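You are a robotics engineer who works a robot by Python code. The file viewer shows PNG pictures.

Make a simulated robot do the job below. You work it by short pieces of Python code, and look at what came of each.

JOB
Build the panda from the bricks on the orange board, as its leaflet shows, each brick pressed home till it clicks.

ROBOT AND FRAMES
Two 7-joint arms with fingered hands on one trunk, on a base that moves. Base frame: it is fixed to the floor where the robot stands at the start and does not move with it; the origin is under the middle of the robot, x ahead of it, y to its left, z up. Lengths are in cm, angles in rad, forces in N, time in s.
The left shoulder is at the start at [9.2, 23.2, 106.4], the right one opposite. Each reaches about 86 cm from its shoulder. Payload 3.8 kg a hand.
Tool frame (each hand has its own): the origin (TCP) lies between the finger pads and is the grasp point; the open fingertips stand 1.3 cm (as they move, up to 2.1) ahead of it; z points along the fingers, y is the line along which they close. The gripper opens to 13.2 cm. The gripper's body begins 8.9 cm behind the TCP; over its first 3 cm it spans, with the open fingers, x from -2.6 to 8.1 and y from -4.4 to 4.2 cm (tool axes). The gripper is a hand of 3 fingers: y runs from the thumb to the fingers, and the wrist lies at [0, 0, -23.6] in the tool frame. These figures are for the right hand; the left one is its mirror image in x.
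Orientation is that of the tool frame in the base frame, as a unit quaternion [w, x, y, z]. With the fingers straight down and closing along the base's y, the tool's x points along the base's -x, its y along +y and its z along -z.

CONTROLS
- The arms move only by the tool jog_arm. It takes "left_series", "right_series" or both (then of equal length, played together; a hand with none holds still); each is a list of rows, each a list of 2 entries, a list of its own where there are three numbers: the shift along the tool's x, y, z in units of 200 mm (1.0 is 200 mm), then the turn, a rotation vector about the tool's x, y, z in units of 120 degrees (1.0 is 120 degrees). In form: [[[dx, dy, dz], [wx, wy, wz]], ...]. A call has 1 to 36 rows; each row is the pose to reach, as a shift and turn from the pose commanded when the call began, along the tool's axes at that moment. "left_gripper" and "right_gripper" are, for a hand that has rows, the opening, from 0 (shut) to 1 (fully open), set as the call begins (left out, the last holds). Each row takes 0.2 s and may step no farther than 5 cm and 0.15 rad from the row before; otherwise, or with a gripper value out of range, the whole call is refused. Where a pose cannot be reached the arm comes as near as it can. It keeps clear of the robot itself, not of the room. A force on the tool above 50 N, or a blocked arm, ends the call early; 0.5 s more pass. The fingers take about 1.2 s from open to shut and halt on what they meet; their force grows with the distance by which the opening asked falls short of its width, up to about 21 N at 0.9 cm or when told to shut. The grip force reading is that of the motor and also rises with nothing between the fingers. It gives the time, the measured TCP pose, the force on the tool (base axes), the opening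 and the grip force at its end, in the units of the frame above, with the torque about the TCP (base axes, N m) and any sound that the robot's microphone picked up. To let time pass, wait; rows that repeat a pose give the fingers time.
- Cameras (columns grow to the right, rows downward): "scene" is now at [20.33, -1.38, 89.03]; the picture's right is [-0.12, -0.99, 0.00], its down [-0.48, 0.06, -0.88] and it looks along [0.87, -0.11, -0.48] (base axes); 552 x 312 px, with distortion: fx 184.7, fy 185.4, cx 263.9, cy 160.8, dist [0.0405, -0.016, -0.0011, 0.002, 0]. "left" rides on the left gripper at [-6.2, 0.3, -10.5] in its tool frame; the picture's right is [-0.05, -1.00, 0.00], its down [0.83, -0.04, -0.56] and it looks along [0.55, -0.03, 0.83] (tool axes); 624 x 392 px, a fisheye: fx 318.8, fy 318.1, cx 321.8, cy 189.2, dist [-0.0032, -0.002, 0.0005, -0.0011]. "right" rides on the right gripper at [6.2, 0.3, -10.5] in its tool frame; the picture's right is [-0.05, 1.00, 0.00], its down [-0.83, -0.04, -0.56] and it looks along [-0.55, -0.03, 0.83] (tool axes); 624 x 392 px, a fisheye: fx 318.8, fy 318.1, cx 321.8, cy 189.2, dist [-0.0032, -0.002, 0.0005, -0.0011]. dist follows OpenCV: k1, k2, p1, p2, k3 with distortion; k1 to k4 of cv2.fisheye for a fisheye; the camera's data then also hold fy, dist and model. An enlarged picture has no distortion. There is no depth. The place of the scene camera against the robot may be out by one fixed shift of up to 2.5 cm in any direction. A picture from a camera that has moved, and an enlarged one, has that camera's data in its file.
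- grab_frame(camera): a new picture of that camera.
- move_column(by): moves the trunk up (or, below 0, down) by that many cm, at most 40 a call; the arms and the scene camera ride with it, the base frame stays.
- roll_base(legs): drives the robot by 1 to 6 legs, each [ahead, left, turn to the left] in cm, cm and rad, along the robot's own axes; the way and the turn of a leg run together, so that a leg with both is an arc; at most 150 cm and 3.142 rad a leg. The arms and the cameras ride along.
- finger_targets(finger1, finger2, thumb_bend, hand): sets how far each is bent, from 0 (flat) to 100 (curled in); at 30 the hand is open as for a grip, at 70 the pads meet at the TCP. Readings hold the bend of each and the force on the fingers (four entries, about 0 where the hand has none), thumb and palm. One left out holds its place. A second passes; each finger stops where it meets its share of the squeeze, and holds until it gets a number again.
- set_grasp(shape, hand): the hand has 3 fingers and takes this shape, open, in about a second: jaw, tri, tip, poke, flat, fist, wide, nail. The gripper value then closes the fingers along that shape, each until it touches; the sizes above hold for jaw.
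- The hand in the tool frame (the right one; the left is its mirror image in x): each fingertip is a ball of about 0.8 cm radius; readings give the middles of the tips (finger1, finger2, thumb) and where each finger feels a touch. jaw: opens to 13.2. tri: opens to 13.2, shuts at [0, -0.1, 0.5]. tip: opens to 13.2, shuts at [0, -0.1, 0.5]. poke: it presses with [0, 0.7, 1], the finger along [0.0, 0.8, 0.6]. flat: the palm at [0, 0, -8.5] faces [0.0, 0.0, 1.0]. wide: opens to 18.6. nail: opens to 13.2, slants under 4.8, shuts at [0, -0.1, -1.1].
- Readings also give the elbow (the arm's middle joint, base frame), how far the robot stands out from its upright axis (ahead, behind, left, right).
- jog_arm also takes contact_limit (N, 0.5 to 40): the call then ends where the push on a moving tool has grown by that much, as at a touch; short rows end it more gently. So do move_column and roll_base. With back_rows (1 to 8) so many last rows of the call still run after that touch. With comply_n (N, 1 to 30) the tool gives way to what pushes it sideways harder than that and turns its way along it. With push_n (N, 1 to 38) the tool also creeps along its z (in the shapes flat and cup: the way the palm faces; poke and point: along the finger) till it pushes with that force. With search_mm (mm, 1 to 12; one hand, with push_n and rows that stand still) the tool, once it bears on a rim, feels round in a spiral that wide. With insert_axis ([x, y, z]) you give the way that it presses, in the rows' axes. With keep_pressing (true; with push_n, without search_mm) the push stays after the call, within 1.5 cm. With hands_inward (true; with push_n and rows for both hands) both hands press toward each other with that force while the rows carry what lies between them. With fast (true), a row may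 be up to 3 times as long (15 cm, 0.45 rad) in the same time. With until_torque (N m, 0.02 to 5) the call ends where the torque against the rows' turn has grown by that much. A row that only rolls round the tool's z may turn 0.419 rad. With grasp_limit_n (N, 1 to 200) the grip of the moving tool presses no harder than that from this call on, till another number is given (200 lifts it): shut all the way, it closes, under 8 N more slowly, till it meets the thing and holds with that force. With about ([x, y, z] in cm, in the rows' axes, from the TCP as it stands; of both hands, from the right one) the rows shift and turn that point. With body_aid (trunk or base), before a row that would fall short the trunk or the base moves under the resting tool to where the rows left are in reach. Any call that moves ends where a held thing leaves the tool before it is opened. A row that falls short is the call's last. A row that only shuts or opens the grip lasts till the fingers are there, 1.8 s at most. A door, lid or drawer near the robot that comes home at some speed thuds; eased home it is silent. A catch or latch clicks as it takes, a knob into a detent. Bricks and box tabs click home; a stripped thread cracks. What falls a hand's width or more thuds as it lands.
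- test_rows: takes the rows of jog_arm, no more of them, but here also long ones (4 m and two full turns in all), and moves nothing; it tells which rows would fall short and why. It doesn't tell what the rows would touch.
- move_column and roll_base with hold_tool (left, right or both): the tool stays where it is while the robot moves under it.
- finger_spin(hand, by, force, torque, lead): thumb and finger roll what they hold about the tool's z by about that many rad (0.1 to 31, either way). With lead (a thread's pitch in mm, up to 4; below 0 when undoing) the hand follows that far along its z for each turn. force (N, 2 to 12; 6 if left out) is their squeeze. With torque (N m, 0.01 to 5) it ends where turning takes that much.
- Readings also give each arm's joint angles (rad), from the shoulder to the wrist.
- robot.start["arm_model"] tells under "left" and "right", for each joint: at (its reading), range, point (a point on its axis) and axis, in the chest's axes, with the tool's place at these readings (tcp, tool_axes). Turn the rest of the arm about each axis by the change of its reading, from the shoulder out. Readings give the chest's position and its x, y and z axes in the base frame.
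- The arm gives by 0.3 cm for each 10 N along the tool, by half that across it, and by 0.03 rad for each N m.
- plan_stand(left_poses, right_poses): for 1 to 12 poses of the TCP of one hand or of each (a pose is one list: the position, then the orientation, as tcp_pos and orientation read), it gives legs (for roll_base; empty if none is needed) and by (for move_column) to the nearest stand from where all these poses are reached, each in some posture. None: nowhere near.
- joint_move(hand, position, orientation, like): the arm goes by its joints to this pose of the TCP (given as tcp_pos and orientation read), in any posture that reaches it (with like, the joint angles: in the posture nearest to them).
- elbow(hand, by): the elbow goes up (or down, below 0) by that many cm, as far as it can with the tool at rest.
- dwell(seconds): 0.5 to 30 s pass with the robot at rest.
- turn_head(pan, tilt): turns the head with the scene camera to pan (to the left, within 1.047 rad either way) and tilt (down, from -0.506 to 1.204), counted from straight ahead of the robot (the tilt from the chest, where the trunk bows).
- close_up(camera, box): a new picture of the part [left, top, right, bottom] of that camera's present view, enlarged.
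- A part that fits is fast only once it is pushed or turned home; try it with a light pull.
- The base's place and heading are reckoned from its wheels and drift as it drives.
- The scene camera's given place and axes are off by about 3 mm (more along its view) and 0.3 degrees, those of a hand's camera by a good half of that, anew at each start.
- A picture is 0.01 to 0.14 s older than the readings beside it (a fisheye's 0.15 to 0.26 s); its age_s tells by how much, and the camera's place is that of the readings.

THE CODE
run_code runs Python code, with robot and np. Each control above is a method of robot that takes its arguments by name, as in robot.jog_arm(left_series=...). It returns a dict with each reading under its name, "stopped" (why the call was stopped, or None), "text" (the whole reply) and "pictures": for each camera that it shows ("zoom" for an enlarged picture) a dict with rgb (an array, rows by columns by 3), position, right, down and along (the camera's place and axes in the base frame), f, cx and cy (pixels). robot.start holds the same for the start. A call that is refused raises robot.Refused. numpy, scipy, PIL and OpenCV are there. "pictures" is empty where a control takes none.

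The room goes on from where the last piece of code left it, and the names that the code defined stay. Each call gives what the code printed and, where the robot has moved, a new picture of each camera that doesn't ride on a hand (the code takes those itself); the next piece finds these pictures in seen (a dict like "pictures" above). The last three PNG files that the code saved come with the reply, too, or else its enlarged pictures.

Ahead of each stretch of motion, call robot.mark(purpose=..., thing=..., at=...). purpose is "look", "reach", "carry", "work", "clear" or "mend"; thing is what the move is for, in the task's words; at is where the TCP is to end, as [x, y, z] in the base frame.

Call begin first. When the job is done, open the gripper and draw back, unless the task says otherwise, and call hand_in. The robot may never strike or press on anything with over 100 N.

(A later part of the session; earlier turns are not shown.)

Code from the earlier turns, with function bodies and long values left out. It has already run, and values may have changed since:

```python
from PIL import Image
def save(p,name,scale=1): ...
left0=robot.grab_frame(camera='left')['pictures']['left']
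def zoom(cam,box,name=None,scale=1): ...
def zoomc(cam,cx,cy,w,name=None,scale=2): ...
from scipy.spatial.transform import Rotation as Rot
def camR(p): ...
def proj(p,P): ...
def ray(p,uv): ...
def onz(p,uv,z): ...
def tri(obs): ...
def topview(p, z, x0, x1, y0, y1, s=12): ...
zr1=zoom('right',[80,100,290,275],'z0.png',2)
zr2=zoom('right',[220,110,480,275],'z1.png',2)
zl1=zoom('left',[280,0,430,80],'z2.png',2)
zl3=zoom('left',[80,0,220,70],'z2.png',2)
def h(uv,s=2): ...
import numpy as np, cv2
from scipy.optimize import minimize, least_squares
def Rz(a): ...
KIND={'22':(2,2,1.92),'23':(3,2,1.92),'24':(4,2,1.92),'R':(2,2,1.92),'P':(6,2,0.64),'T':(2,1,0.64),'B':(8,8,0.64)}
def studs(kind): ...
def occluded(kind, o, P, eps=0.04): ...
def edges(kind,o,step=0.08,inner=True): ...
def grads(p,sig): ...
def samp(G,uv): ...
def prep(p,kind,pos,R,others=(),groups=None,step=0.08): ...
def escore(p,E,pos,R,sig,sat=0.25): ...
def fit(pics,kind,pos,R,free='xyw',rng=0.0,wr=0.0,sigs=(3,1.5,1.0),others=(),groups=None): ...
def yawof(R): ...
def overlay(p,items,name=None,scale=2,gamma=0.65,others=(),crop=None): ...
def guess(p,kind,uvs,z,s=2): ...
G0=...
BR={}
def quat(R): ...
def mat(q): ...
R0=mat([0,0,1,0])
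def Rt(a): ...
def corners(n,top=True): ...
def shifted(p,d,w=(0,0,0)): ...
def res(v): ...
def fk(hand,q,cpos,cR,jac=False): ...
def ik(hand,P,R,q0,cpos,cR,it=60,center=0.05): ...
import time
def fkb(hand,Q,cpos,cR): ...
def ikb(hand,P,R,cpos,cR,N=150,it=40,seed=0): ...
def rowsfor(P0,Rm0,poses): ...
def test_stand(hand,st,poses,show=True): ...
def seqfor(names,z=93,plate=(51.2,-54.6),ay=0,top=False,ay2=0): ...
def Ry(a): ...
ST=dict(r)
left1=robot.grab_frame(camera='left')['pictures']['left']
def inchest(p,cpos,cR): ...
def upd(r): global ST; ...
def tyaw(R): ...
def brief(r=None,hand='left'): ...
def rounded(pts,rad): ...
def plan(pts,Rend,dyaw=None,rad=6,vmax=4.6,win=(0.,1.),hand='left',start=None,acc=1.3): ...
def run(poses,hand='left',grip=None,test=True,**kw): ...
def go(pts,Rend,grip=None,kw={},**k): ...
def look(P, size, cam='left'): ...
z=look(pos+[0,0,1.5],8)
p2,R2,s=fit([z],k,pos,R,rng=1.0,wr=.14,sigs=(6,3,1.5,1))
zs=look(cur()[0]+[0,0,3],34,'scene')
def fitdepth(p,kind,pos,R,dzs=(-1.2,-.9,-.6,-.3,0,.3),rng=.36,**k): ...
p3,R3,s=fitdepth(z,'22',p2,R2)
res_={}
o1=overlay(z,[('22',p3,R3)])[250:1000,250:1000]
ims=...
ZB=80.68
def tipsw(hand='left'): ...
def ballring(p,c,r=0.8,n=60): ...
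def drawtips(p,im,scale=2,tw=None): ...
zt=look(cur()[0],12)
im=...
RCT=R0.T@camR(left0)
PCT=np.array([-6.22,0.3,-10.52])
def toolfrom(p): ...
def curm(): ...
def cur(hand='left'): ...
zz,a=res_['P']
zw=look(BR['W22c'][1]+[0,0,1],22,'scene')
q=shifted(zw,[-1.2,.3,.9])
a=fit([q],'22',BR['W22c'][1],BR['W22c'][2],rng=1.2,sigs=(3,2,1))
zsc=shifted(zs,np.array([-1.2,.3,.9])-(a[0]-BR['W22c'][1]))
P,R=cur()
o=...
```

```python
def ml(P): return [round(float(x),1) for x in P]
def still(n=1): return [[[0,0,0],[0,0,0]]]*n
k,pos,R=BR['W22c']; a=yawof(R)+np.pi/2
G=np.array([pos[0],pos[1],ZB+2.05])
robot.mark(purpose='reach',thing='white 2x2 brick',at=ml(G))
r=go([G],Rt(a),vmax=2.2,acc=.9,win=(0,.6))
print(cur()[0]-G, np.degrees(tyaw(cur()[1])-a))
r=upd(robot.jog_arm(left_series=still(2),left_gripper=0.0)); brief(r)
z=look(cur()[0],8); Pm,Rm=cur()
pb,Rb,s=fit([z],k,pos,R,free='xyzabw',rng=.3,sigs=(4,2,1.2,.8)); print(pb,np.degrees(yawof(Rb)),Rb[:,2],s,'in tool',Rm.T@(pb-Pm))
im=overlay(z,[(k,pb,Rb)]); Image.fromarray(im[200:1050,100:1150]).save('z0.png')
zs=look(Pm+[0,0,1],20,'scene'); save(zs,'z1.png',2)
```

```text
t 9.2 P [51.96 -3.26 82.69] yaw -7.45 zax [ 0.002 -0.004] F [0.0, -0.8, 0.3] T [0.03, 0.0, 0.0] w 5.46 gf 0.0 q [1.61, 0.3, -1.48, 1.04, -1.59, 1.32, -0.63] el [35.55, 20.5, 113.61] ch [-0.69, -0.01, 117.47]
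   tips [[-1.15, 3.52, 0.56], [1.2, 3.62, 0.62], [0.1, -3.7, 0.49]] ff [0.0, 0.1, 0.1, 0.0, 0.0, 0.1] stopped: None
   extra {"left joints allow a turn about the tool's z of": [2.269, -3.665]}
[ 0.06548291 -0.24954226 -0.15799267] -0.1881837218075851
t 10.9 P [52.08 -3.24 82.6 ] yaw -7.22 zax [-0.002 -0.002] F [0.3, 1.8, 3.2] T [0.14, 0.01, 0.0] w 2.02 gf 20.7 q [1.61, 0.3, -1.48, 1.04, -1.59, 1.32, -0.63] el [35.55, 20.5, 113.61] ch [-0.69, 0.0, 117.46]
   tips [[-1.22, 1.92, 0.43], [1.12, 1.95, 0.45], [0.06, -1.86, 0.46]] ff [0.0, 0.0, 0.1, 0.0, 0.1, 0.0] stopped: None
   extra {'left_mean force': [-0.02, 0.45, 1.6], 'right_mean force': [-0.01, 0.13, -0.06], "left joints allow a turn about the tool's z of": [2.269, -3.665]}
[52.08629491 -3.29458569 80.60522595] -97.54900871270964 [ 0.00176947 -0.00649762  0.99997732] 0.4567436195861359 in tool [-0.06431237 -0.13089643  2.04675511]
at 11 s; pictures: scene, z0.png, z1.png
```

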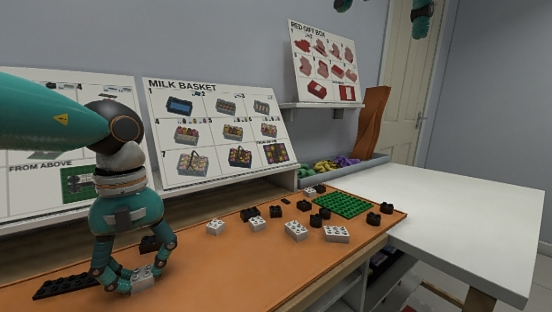

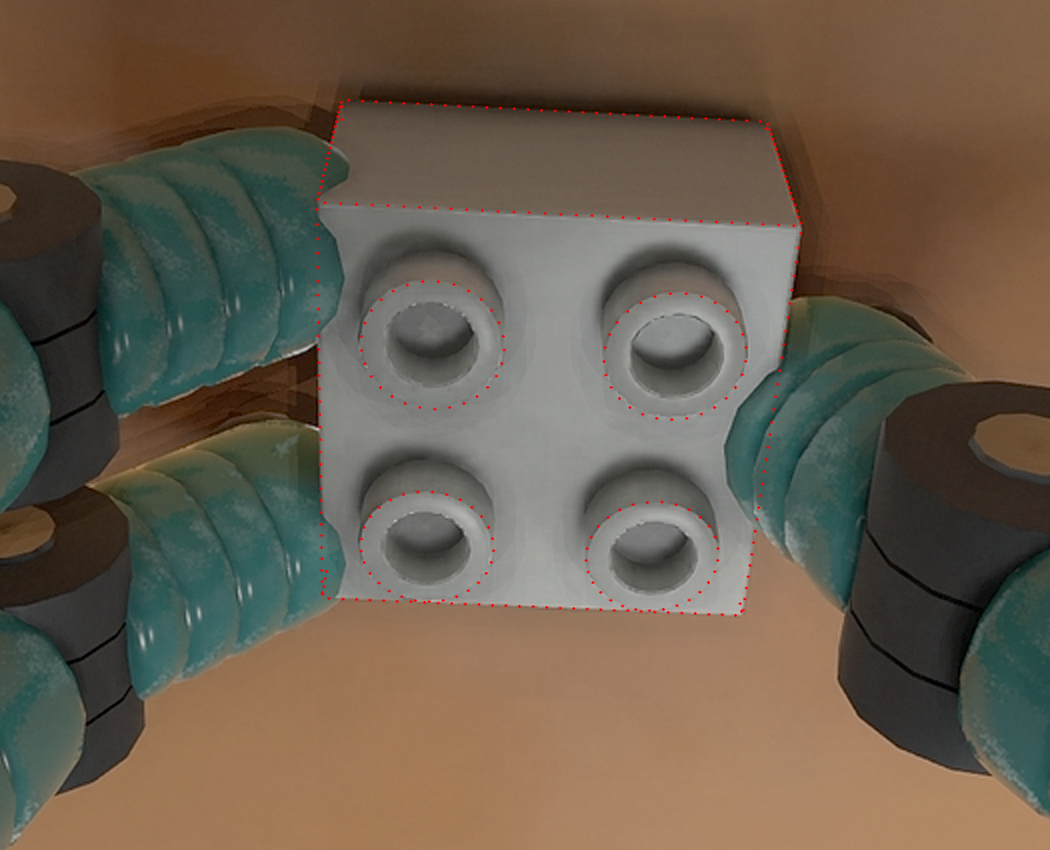

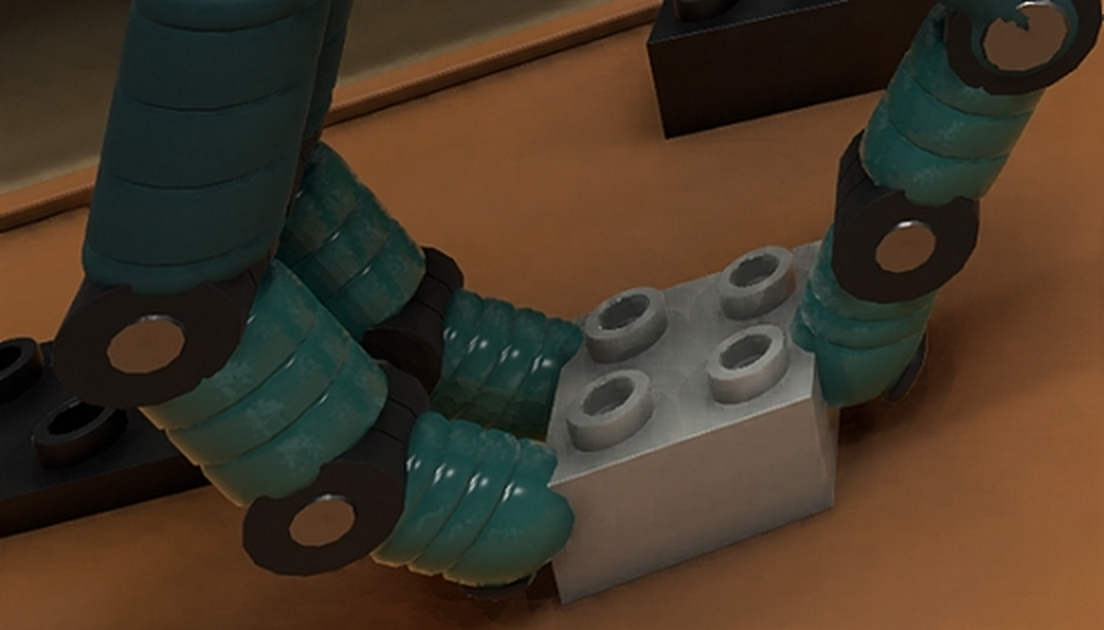

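```python
INH=(Rm.T@(pb-Pm),Rm.T@Rb)
robot.mark(purpose='carry',thing='white 2x2 brick',at=[51.6,-54.9,86.0])
P,R=cur()
r=go([[P[0],P[1],91]],Rt(tyaw(R)),vmax=3,acc=1)
z=look(cur()[0]+[0,0,-1],8); Pm,Rm=cur()
pb,Rb,s=fit([z],'22',Pm+Rm@INH[0],Rm@INH[1],free='xyzabw',sigs=(4,2,1.2,.8)); print('in tool',Rm.T@(pb-Pm),Rot.from_matrix(Rm.T@Rb@INH[1].T).as_rotvec(),s)
if r['left_width']>1.2 and s>.35:
    r=upd(robot.roll_base(legs=[[3,-30.5,0],[0,0,-0.55]])); brief(r); print(r['robot x, y, heading'])
    p=robot.grab_frame(camera='left')['pictures']['left']; save(p,'z0.png',2)
```

```text
t 12.5 P [51.96 -3.09 91.04] yaw -7.22 zax [-0.002 -0.004] F [0.4, -0.8, -0.7] T [0.03, 0.02, -0.01] w 1.97 gf 20.1 q [1.73, 0.39, -1.41, 1.14, -1.52, 1.44, -0.6] el [35.98, 22.28, 118.24] ch [-0.69, -0.01, 117.46]
   tips [[-1.2, 1.8, 0.54], [1.25, 1.84, 0.46], [0.02, -1.75, 0.35]] ff [10.2, 10.2, 0.0, 0.1, 20.4, 0.1] stopped: None
   extra {'left_touch': [[-1.26, 1.57, 0.44], [1.17, 1.55, 0.48], [0.02, -1.49, 0.38]], "left joints allow a turn about the tool's z of": [2.269, -3.665]}
in tool [-7.42467654e-02 -1.62819606e-03  1.86194503e+00] [ 0.02740072 -0.00138239  0.00379383] 0.3936480250226602
t 19.9 P [ 54.78 -32.79  90.98] yaw -7.57 zax [ 0.002 -0.002] F [0.6, -0.2, -0.7] T [0.03, 0.01, 0.02] w 1.97 gf 21.2 q [1.73, 0.39, -1.41, 1.14, -1.52, 1.44, -0.6] el [38.91, -7.57, 118.36] ch [2.25, -29.52, 117.33]
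   tips [[-1.2, 1.8, 0.54], [1.25, 1.84, 0.46], [0.02, -1.75, 0.35]] ff [10.2, 10.2, 0.0, 0.0, 20.5, 0.0] stopped: stopped in leg 1: the robot was blocked (the scanner: something stands in the base's way); the commanded pose is now the measured one
   extra {'left_touch': [[-1.15, 1.56, 0.42], [1.17, 1.59, 0.49], [-0.03, -1.5, 0.4]], 'stops so far': 1, 'stopped in leg 1': "the robot was blocked (the scanner: something stands in the base's way); the commanded pose is now the measured one"}
[3.24, -29.62, -0.002]
at 20 s; pictures: scene, z0.png
```

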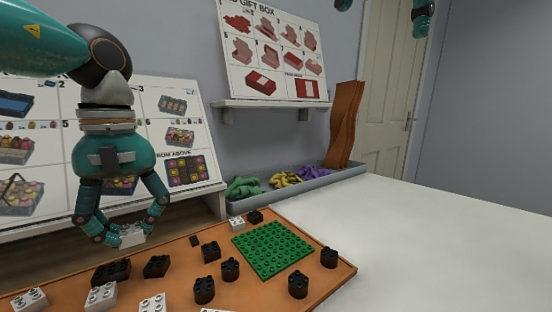

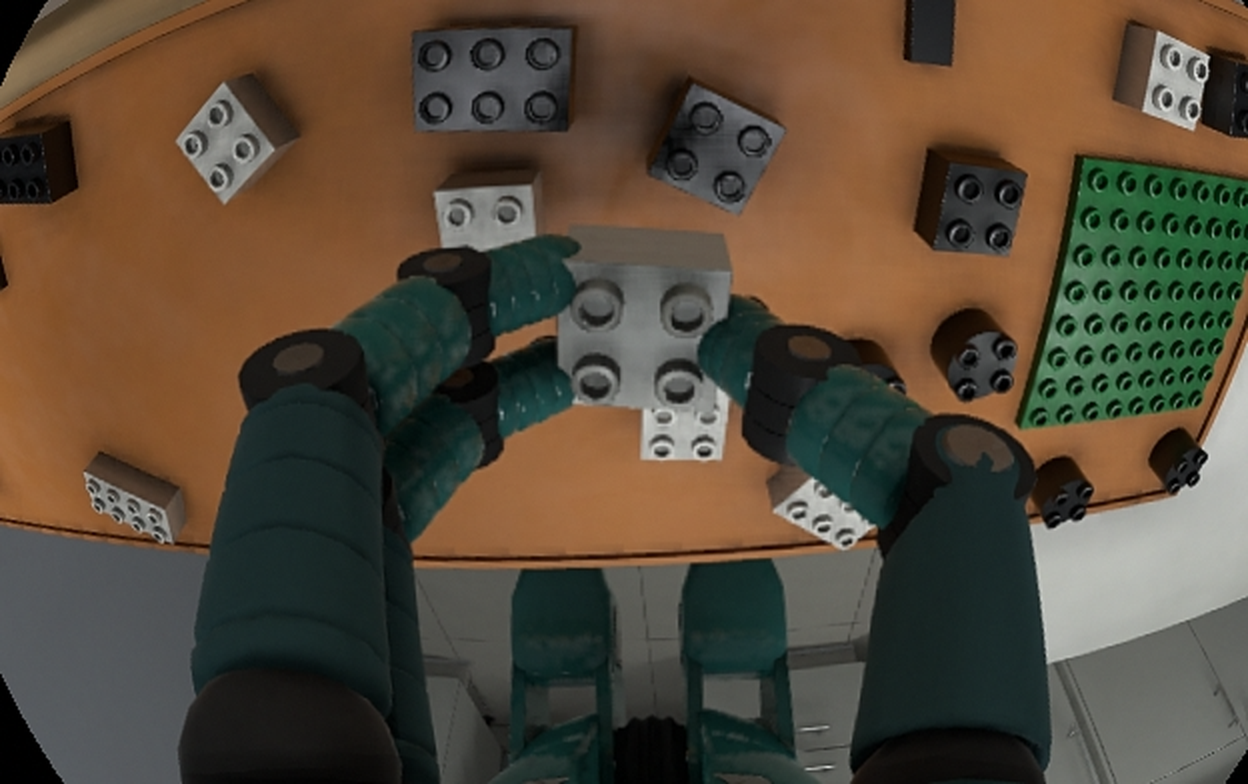

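```python
def inhand(kind,I,size=None,sigs=(4,2,1.2,.8),rng=0,show=None,free='xyzabw'):
    Pm,Rm=cur(); size=size or (KIND[kind][0]*1.6+3.6)
    z=look(Pm+Rm@I[0]+[0,0,1.5],size)
    pb,Rb,s=fit([z],kind,Pm+Rm@I[0],Rm@I[1],free=free,sigs=sigs,rng=rng)
    J=(Rm.T@(pb-Pm),Rm.T@Rb); print('in tool',np.round(J[0],3),'axis',np.round(J[1][:2,2],4),'yaw',round(np.degrees(np.arctan2(J[1][1,0],J[1][0,0])),2),'s',round(s,2))
    return J,z,(kind,pb,Rb)
INH,z,it=inhand('22',(Rm.T@(pb-Pm),Rm.T@Rb))
zz0=[(look(BR[n][1]+[0,0,1],9),n) for n in ('T','K22a','K23a','W22b')]
r=upd(robot.roll_base(legs=[[0,0,-0.55]])); brief(r); print(r['robot x, y, heading'])
INH,z,it=inhand('22',INH)
p=robot.grab_frame(camera='left')['pictures']['left']; overlay(p,list(BR.values())[:-4]+[BR['B']],'z0.png',gamma=1);
```

```text
in tool [-0.071 -0.019  1.879] axis [0.0065 0.0291] yaw -89.88 s 0.36
t 21.6 P [ 45.48 -59.49  91.02] yaw -39.15 zax [0.001 0.004] F [-0.6, -1.8, -0.3] T [0.06, -0.06, 0.01] w 1.97 gf 20.7 q [1.73, 0.39, -1.42, 1.14, -1.52, 1.44, -0.6] el [45.03, -29.66, 118.25] ch [2.33, -29.15, 117.39]
   tips [[-1.2, 1.8, 0.54], [1.25, 1.84, 0.46], [0.02, -1.75, 0.35]] ff [10.3, 10.2, 0.1, 0.1, 20.4, 0.0] stopped: None
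   extra {'left_touch': [[-1.22, 1.58, 0.45], [1.27, 1.61, 0.46], [0.08, -1.46, 0.45]], 'stops so far': 1}
[3.12, -29.2, -0.55]
in tool [-0.086 -0.017  1.864] axis [-0.0023  0.0285] yaw -89.76 s 0.41
at 22 s; pictures: scene, z0.png
```

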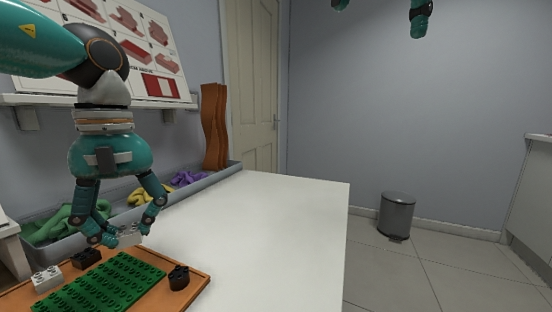

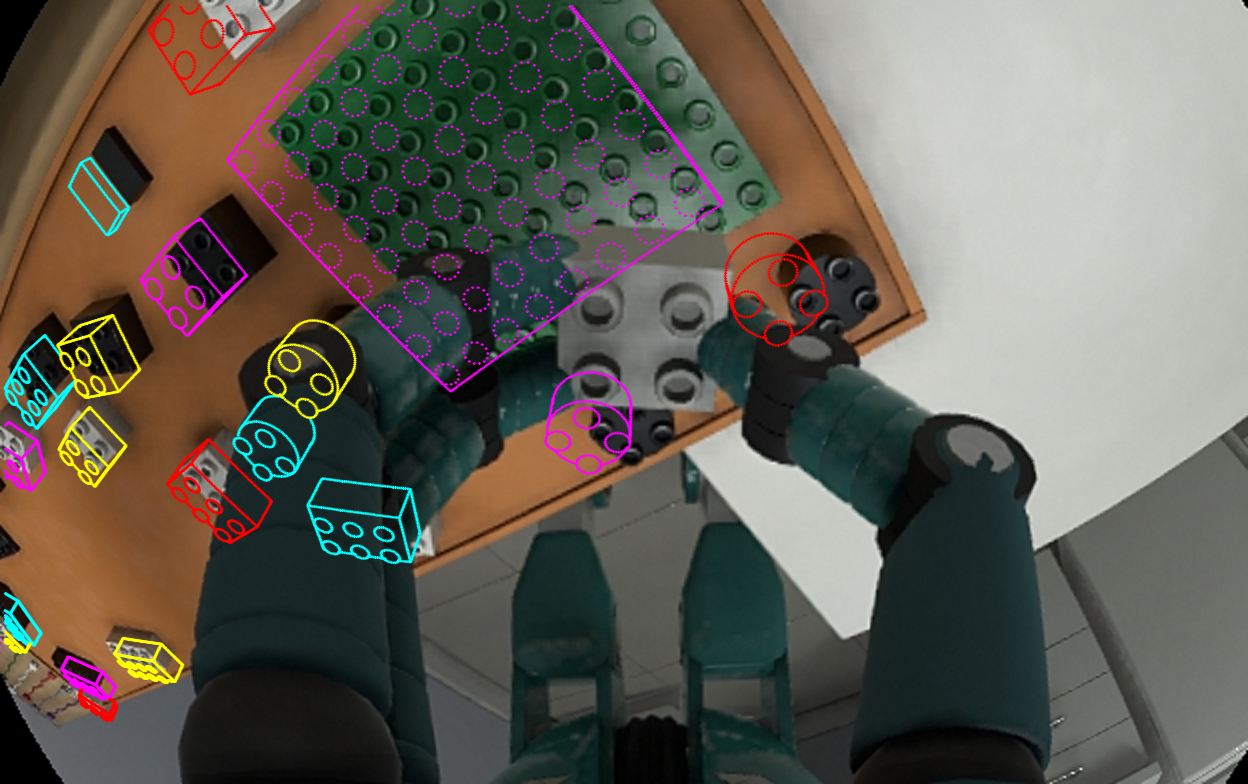

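```python
robot.mark(purpose='look',thing='green base plate',at=ml(cur()[0]))
r=upd(robot.turn_head(pan=0.1,tilt=0.6))
p=robot.grab_frame(camera='left')['pictures']['left']
Q=onz(p,[h((270,128)),h((780,202))],ZB+.64); Bc=corners('B'); A=np.array([Bc[0],Bc[2]])
dyaw=np.arctan2(*(Q[0]-Q[1])[1::-1])-np.arctan2(*(A[0]-A[1])[1::-1]); print(Q,A,dyaw)
def applyT(BR_,c0,c1,dyaw): return {n:(k,Rz(dyaw)@(pos-c0)+c1,Rz(dyaw)@R) for n,(k,pos,R) in BR_.items()}
BRold=dict(BR); B1=applyT(BRold,A.mean(0)*[1,1,0],Q.mean(0)*[1,1,0],dyaw)
src_=[];dst_=[];ims=[]
for n,sz in (('B',15),('Rd',7),('K22b',8),('T',8),('W22a',9),('W22b',9),('K22a',9),('W24a',14)):
    k,pos,R=B1[n]; zz=look(pos+[0,0,1],sz); a=fit([zz],k,pos,R,rng=.6 if n in('B','Rd','K22b') else 1.2,sigs=(4,2,1)); a=fit([zz],k,a[0],a[1],free='xyzw',sigs=(2,1))
    print(n,np.round(a[0],2),np.round(a[0]-pos,2),round(np.degrees(yawof(a[1]@BRold[n][2].T)),2),round(a[2],2)); src_.append(BRold[n][1]);dst_.append(a[0])
    ims.append(cv2.resize(overlay(zz,[(k,a[0],a[1])]),(380,380),interpolation=cv2.INTER_AREA))
Image.fromarray(np.vstack([np.hstack(ims[:4]),np.hstack(ims[4:])])).save('z0.png')
```

```text
[[ 55.73921015 -50.90821637  81.32      ]
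 [ 42.54374891 -63.06413131  81.32      ]] [[ 56.30339731 -48.55703664  81.32      ]
 [ 43.61559953 -61.34902583  81.32      ]] -0.04507171376981134
B [ 49.61 -56.11  80.77] [0.47 0.87 0.09] -1.08 0.5
Rd [ 39.64 -62.21  80.64] [ 0.57  0.63 -0.04] -0.86 0.52
K22b [ 54.35 -44.46  80.62] [ 0.14  1.18 -0.06] -1.12 0.66
T [ 60.77 -42.8   80.59] [ 0.15  1.36 -0.09] -0.54 0.71
W22a [ 54.52 -28.14  80.79] [-0.42  1.01  0.11] -1.35 0.62
W22b [ 59.48 -18.88  80.66] [-0.62  1.45 -0.02] -0.43 0.52
K22a [ 56.55 -35.42  80.7 ] [-0.14  1.2   0.02] -1.11 0.68
W24a [42.27 -2.26 80.86] [-0.72  0.65  0.14] -0.37 0.62
at 23 s; pictures: scene, z0.png
```

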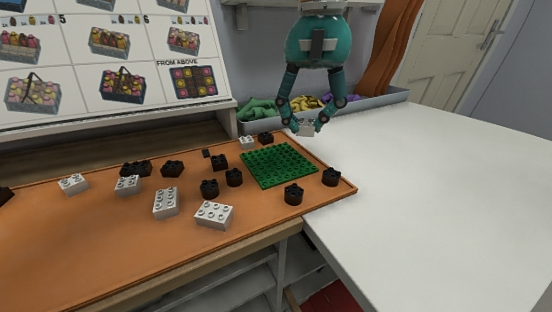

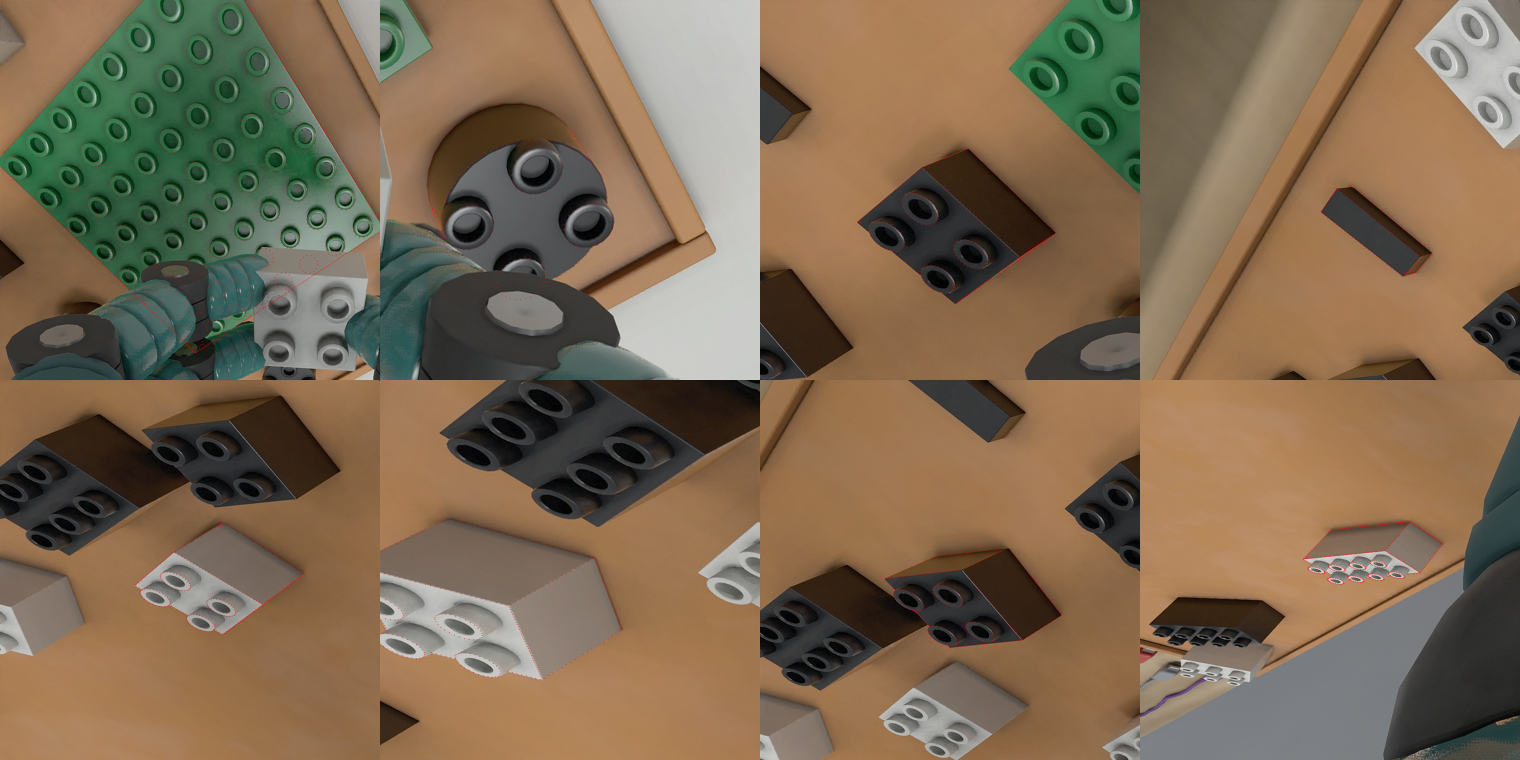

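```python
S=np.array(src_)[:,:2];Dd=np.array(dst_)[:,:2]; sm,dm=S.mean(0),Dd.mean(0); Hh=(S-sm).T@(Dd-dm); dy=np.arctan2(Hh[0,1]-Hh[1,0],Hh[0,0]+Hh[1,1])
BR=applyT(BRold,np.r_[sm,0],np.r_[dm,0],dy); print(np.degrees(dy),dm-sm,[np.round(BR[n][1][:2]-d,2).tolist() for n,d in zip(('B','Rd','K22b','T','W22a','W22b','K22a','W24a'),Dd)])
BR={n:(k,np.array([p_[0],p_[1],ZB]),R) for n,(k,p_,R) in BR.items()}
def toworld(P): return Rz(dy)@(np.array(P,float)-np.r_[sm,0])+np.r_[dm,0]
print('shelf edge',toworld([64.3,-51.5,90.5]),toworld([64.3,30,90.5]))
# model: name -> kind, u centre, v centre, bottom above plate top, long axis along v?
L=1.92
MODEL={'w1':('22',3.5,4.5,0,0),'legL':('24',1.5,3.5,0,1),'legR':('24',5.5,3.5,0,1),
'belly1':('24',3.5,4.5,L,0),'footL':('R',1.5,2.5,L,0),'footR':('R',5.5,2.5,L,0),
'belly2':('24',3.5,4.5,2*L,0),'plate':('P',3.5,4.5,3*L,0),
'chest':('22',3.5,4.5,3*L+.64,0),'armL':('23',1.5,4,3*L+.64,1),'armR':('23',5.5,4,3*L+.64,1),
'snout':('23',3.5,4,4*L+.64,1),'cheekL':('22',1.5,4.5,4*L+.64,0),'cheekR':('22',5.5,4.5,4*L+.64,0),
'nose':('T',3.5,3,5*L+.64,0),'brow':('22',3.5,4.5,5*L+.64,0),'eyeL':('22',1.5,4.5,5*L+.64,0),'eyeR':('22',5.5,4.5,5*L+.64,0),
'topL':('23',2,4.5,6*L+.64,0),'topR':('23',5,4.5,6*L+.64,0),'earL':('R',1.5,4.5,7*L+.64,0),'earR':('R',5.5,4.5,7*L+.64,0)}
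BUILT=[]
def slot(n,B=None):
    _,pb,Rb=B or BR['B']; k,u,v,zz,al=MODEL[n]
    return k,pb+Rb@np.array([(v-3.5)*1.6,-(u-3.5)*1.6,0.64+zz]),Rb@Rz(0 if al else np.pi/2)
def toolfor(n,I,a,B=None,up=0.,off=(0,0)):
    k,pb,Rb=slot(n,B); best=None; RB=(B or BR['B'])[2]
    for q in ((0,1,2,3) if k in('22','R') else (0,2)):
        R=Rb@Rz(q*np.pi/2)@I[1].T; e=abs((tyaw(R)-a+np.pi)%(2*np.pi)-np.pi)
        if best is None or e<best[0]: best=(e,R)
    R=best[1]; return pb+RB@np.array([off[0],off[1],up])-R@I[0],R
def fitmulti(pics,items,B,free='xyzw',sigs=(3,1.5,1.0),others=(),w=None,rng=0):
    # items: list of (kind,pos,R) in world for plate pose B; one rigid correction is fitted
    _,pb,Rb=B; loc=[(k,Rb.T@(p_-pb),Rb.T@R) for k,p_,R in items]; ax={'x':0,'y':1,'z':2,'a':3,'b':4,'w':5}; idx=[ax[c] for c in free]; sc=np.array([1,1,1,.25,.25,.25])
    top=max(l[1][2]+KIND[l[0]][2] for l in loc); piv=np.array([0,0,top])
    def pose(v,pb,Rb):
        d=np.zeros(6); d[idx]=v; d*=sc; R2=Rot.from_rotvec(d[3:]).as_matrix()@Rb; return pb+Rb@piv+d[:3]-R2@piv,R2
    for si,sig in enumerate(sigs):
        its=[(k,pb+Rb@p_,Rb@R) for k,p_,R in loc]; Es=[]
        for p in pics:
            Ps=[];Ts=[];Gs=[]
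            for i,(k,p_,R) in enumerate(its):
                P,T,G=prep(p,k,p_,R,[x for j,x in enumerate(its) if j!=i]+list(others),step=0.1)
                Ps.append(P@loc[i][2].T+loc[i][1]);Ts.append(T@loc[i][2].T);Gs.append(G)
            Es.append((np.vstack(Ps),np.vstack(Ts),np.concatenate(Gs)))
        f=lambda v:-sum(escore(p,E,*pose(v,pb,Rb),sig) for p,E in zip(pics,Es)); n=len(idx); v0=np.zeros(n)
        if si==0 and rng>0:
            g=np.arange(-rng,rng+1e-6,.1); c=[np.r_[x,y,np.zeros(n-2)] for x in g for y in g]; v0=min(c,key=f)
        r=minimize(f,v0,method='Nelder-Mead',options=dict(initial_simplex=v0+np.vstack([np.zeros(n),np.eye(n)*0.03*sig]),xatol=1e-3,fatol=1e-5,maxiter=700))
        pb,Rb=pose(r.x,pb,Rb)
    return ('B',pb,Rb),-r.fun/len(pics)
def handmask(p):
    # the teal fingers, found by colour, and their dark knuckles next to them
    I=cv2.GaussianBlur(p['rgb'],(0,0),1.2).astype(float)+3; r_,g,b=I[...,0],I[...,1],I[...,2]
    m=(g>1.25*r_)&(b>0.82*g)&(b>1.15*r_)
    m=cv2.morphologyEx(m.astype(np.uint8),cv2.MORPH_OPEN,np.ones((5,5),np.uint8)); m=cv2.morphologyEx(m,cv2.MORPH_CLOSE,np.ones((15,15),np.uint8))
    p['mask']=cv2.dilate(m,np.ones((9,9),np.uint8))>0; return p
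Pt,Rtg=toolfor('w1',INH,0,up=1.3)
robot.mark(purpose='carry',thing='white 2x2 brick',at=ml(Pt-[0,0,1.3]))
r=go([Pt+[0,0,3],Pt],Rtg,rad=3,vmax=3,acc=1,win=(0,.8)); time.sleep(.35)
INH,z,it=inhand('22',INH)
zb=handmask(look(slot('w1')[1],13))
Bn,s=fitmulti([zb],[BR['B']],BR['B'],others=[it],rng=.3,free='xyzabw'); print(Bn[1],np.degrees(yawof(Bn[2])),Bn[2][:,2],s)
overlay(zb,[Bn,it],'z0.png')
Pt,Rtg=toolfor('w1',INH,0,B=Bn); Pm,Rm=cur(); print('to go',Pt-Pm,Rot.from_matrix(Rtg@Rm.T).as_rotvec())
```

```text
-1.093139285232455 [ 6.34541013e-04 -1.10643683e+00] [[-0.03, 0.1], [0.03, 0.08], [0.0, -0.08], [-0.05, -0.1], [0.14, 0.1], [0.1, -0.2], [0.05, -0.04], [-0.24, 0.15]]
shelf edge [ 63.9870521  -52.83528071  90.5       ] [65.54188646 28.64988659 90.5       ]
t 25.2 P [ 51.17 -56.3   84.41] yaw -0.69 zax [0.004 0.028] F [0.4, 0.2, -0.6] T [-0.01, 0.02, 0.02] w 1.97 gf 21.3 q [1.62, 0.4, -1.47, 1.01, -1.55, 1.37, -0.09] el [45.78, -28.14, 115.0] ch [2.37, -29.14, 117.39]
   tips [[-1.2, 1.8, 0.54], [1.25, 1.84, 0.46], [0.02, -1.75, 0.35]] ff [10.1, 10.2, 0.1, 0.1, 20.4, 0.0] stopped: None
   extra {'left_touch': [[-1.22, 1.64, 0.53], [1.2, 1.64, 0.46], [0.05, -1.51, 0.45]], "left joints allow a turn about the tool's z of": [2.793, -2.967], 'stops so far': 1}
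in tool [-0.096 -0.007  1.851] axis [0.0007 0.0249] yaw -89.8 s 0.46
[ 49.56300607 -56.14081451  80.67820563] -0.9396546378869589 [-0.00132998 -0.00364422  0.99999248] 0.595954418824182
to go [-0.08983942 -0.0098413  -1.3001427 ] [-0.00277315  0.00354213 -0.0037201 ]
at 25 s; pictures: scene, z0.png
```

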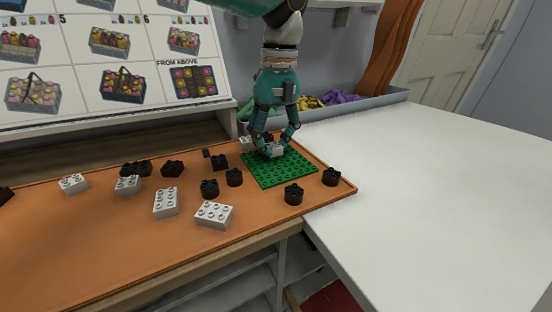

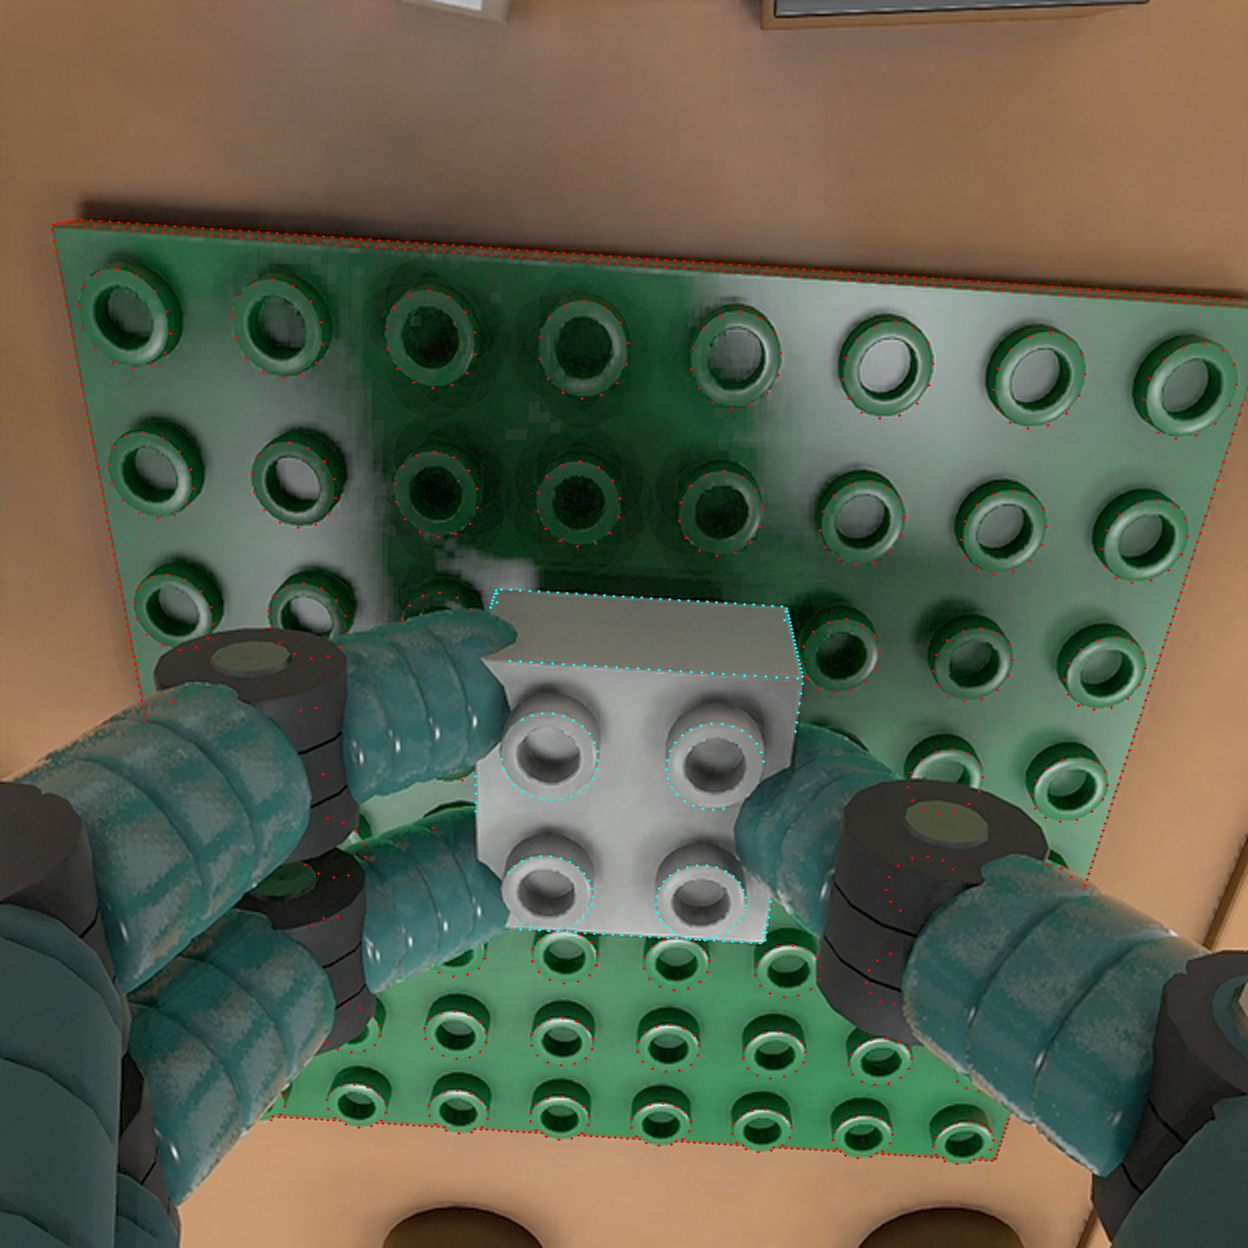

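```python
BR['B']=('B',Bn[1],Rz(yawof(Bn[2]))); 
robot.mark(purpose='work',thing='press white 2x2 brick home',at=ml(Pt))
Pm,Rm=cur()
r=run([(Pt+[0,0,.9],Rtg),(Pt+[0,0,.55],Rtg)]); brief(r); time.sleep(.3)
def measure(n,kind,size=13,show=None,free='xyzw',rng=0):
    global INH
    INH,z,it=inhand(kind,INH)
    zb=handmask(look(slot(n)[1],size)); items=[BR['B']]+[slot(m) for m in BUILT]
    Bn,s=fitmulti([zb],items,BR['B'],others=[it],rng=rng,free=free)
    k,ps,Rs=slot(n,Bn); d=Bn[2].T@(it[1]-ps); yw=(yawof(it[2])-yawof(Rs)+np.pi/4)%(np.pi/2)-np.pi/4
    print('plate',np.round(Bn[1],2),round(np.degrees(yawof(Bn[2])),2),'s',round(s,2),'| brick-slot',np.round(d,3),'yaw',round(np.degrees(yw),2),'tilt',np.round(it[2][:2,2],3))
    if show: 
        im=overlay(zb,[it,Bn]+[slot(m,Bn) for m in BUILT],scale=1.5); Image.fromarray(im).save(show)
    return Bn,it,d
Bn,it,d=measure('w1','22')
r=upd(robot.jog_arm(left_series=still(6),push_n=18)); brief(r); time.sleep(.3)
Bn,it,d=measure('w1','22',show='z0.png')
zs=look(slot('w1')[1]+[0,0,1],16,'scene'); save(zs,'z1.png',2)
```

```text
t 26.0 P [ 51.15 -56.23  83.64] yaw -0.58 zax [0.004 0.034] F [0.0, 0.7, -0.5] T [-0.03, 0.02, -0.03] w 1.97 gf 21.2 q [1.61, 0.39, -1.48, 1.0, -1.56, 1.36, -0.09] el [45.8, -28.49, 114.24] ch [2.37, -29.13, 117.39]
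   tips [[-1.2, 1.8, 0.54], [1.25, 1.84, 0.46], [0.02, -1.75, 0.35]] ff [10.1, 10.1, 0.0, 0.0, 20.2, 0.0] stopped: None
   extra {'left_touch': [[-1.16, 1.61, 0.51], [1.15, 1.63, 0.54], [-0.01, -1.51, 0.4]], "left joints allow a turn about the tool's z of": [2.793, -2.967], 'stops so far': 1}
in tool [-0.096 -0.013  1.85 ] axis [-0.0009  0.0273] yaw -89.72 s 0.49
plate [ 49.43 -56.09  80.76] -0.92 s 0.59 | brick-slot [ 0.009 -0.081  0.438] yaw -0.09 tilt [-0.001 -0.003]
t 27.4 P [ 51.12 -56.27  83.03] yaw -0.57 zax [0.002 0.026] F [0.9, 0.5, 11.0] T [0.07, 0.02, 0.06] w 2.02 gf 20.6 q [1.6, 0.39, -1.48, 0.98, -1.56, 1.35, -0.11] el [45.67, -28.6, 114.06] ch [2.26, -29.08, 117.35]
   tips [[-1.26, 1.91, 0.56], [1.18, 1.95, 0.49], [-0.08, -1.74, 0.3]] ff [12.1, 12.4, 0.0, 0.1, 24.6, 0.1] stopped: None
   extra {'left_mean force': [0.56, 1.16, 12.19], 'left_touch': [[-1.05, 1.74, 0.5], [1.18, 1.74, 0.51], [-0.02, -1.52, 0.46]], 'right_mean force': [0.17, -0.08, -0.15], "left joints allow a turn about the tool's z of": [2.793, -3.142], 'stops so far': 1}
in tool [0.02  0.027 1.363] axis [-0.0106  0.0774] yaw -89.64 s 0.54
plate [ 49.61 -56.06  80.8 ] -0.71 s 0.59 | brick-slot [-0.044 -0.026  0.256] yaw -0.19 tilt [0.009 0.052]
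at 27 s; pictures: scene, z0.png, z1.png
```

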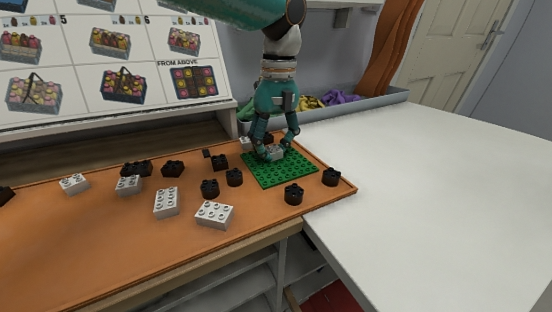

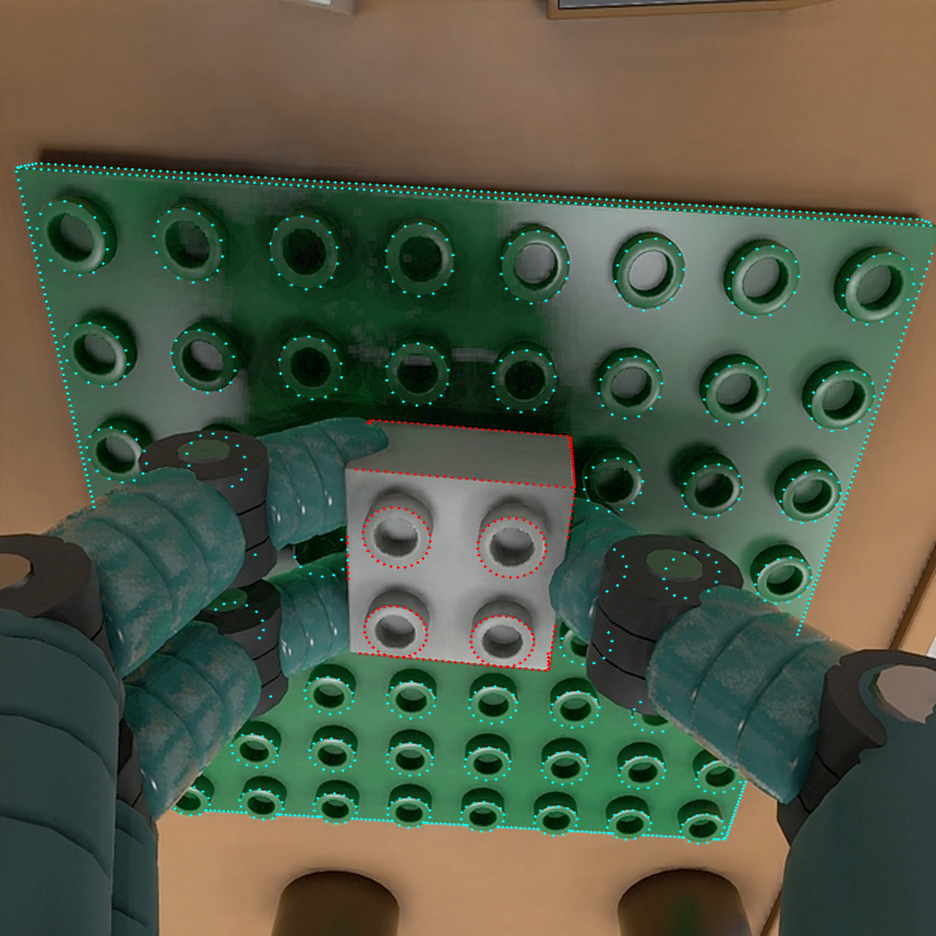

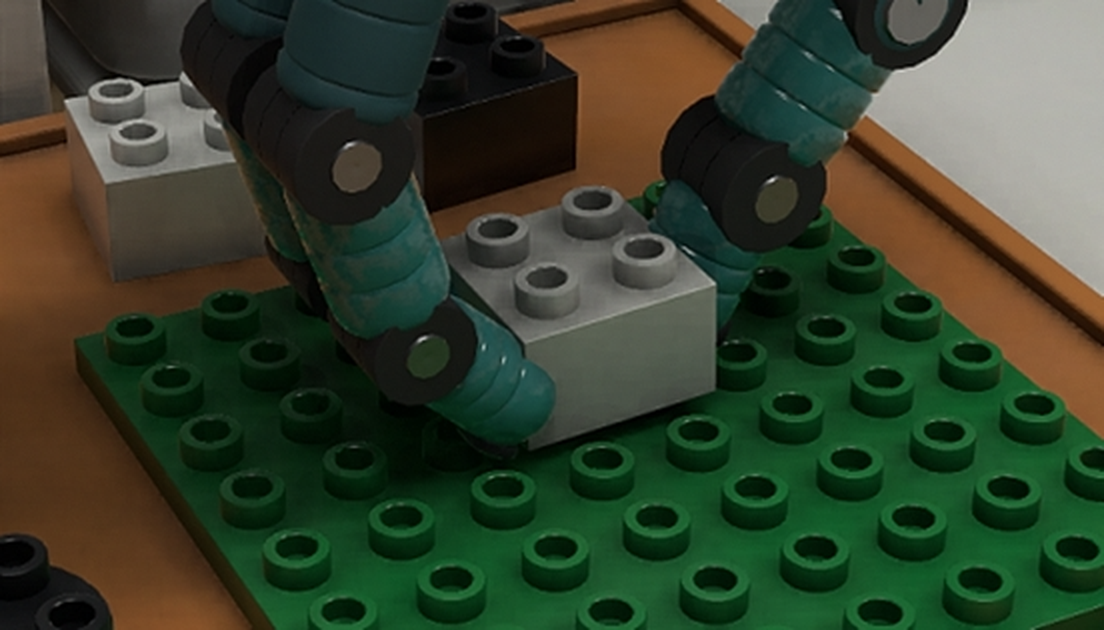

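```python
Pm,Rm=cur(); k,ps,Rs=slot('w1',Bn); Rp=Rt(yawof(Bn[2]))
top=ps+[0,0,4.5]
robot.mark(purpose='work',thing='press white 2x2 brick home',at=ml(ps+[0,0,3.6]))
poses=[(Pm+[0,0,.15],Rm),(Pm+[0,0,.4],Rm),(Pm+[0,0,1.3],Rm),(.5*(Pm+[0,0,2.3])+.5*(top-[0,0,.5]),Rp),(top,Rp)]
r=run(poses,grip=0.36); brief(r); time.sleep(.3)
def check(n,size=13,show=None,free='xyzw',rng=0,zup=0.2,scale=1.5):
    zb=handmask(look(slot(n)[1]+[0,0,1],size)); items=[BR['B']]+[slot(m) for m in BUILT if m!=n]; k,ps,Rs=slot(n)
    Bn,s=fitmulti([zb],items,BR['B'],others=[(k,ps,Rs)],rng=rng,free=free)
    k,ps,Rs=slot(n,Bn); oth=[slot(m,Bn) for m in BUILT if m!=n]
    z=handmask(look(ps+[0,0,1.5],KIND[k][0]*1.6+3.6)); best=None
    for dz in sorted({0,zup,2*zup}):
        a=fit([z],k,ps+[0,0,dz],Rs,free='xyzabw',sigs=(4,2,1.2,.8),others=oth)
        if best is None or a[2]>best[2]: best=a
    it=(k,best[0],best[1]); d=Bn[2].T@(it[1]-ps); yw=(yawof(it[2])-yawof(Rs)+np.pi/4)%(np.pi/2)-np.pi/4
    print('plate',np.round(Bn[1],2),round(np.degrees(yawof(Bn[2])),2),'s',round(s,2),'| brick-slot',np.round(d,3),'yaw',round(np.degrees(yw),2),'tilt',np.round(it[2][:2,2],3),'s',round(best[2],2))
    if show: Image.fromarray(overlay(zb,[it,Bn]+oth,scale=scale)).save(show)
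    return Bn,it,d
Bn,it,d=check('w1',show='z0.png')
zs=look(slot('w1')[1]+[0,0,1],16,'scene'); save(zs,'z1.png',2)
```

```text
t 29.4 P [ 51.14 -56.19  85.05] yaw -0.92 zax [-0.004 -0.002] F [-0.8, -0.6, -0.5] T [0.02, 0.04, 0.01] w 4.73 gf 0.0 q [1.62, 0.44, -1.46, 1.07, -1.55, 1.35, -0.08] el [46.5, -27.34, 114.96] ch [2.31, -29.09, 117.35]
   tips [[-1.22, 3.22, 0.51], [1.21, 3.28, 0.45], [0.07, -3.31, 0.38]] ff [0.0, 0.0, 0.0, 0.0, 0.0, 0.0] stopped: None
   extra {"left joints allow a turn about the tool's z of": [2.793, -2.967], 'stops so far': 1}
plate [ 49.66 -56.1   80.54] -0.8 s 0.58 | brick-slot [-0.05  -0.013  0.293] yaw -0.11 tilt [ 0.002 -0.007] s 0.53
at 29 s; pictures: scene, z0.png, z1.png
```

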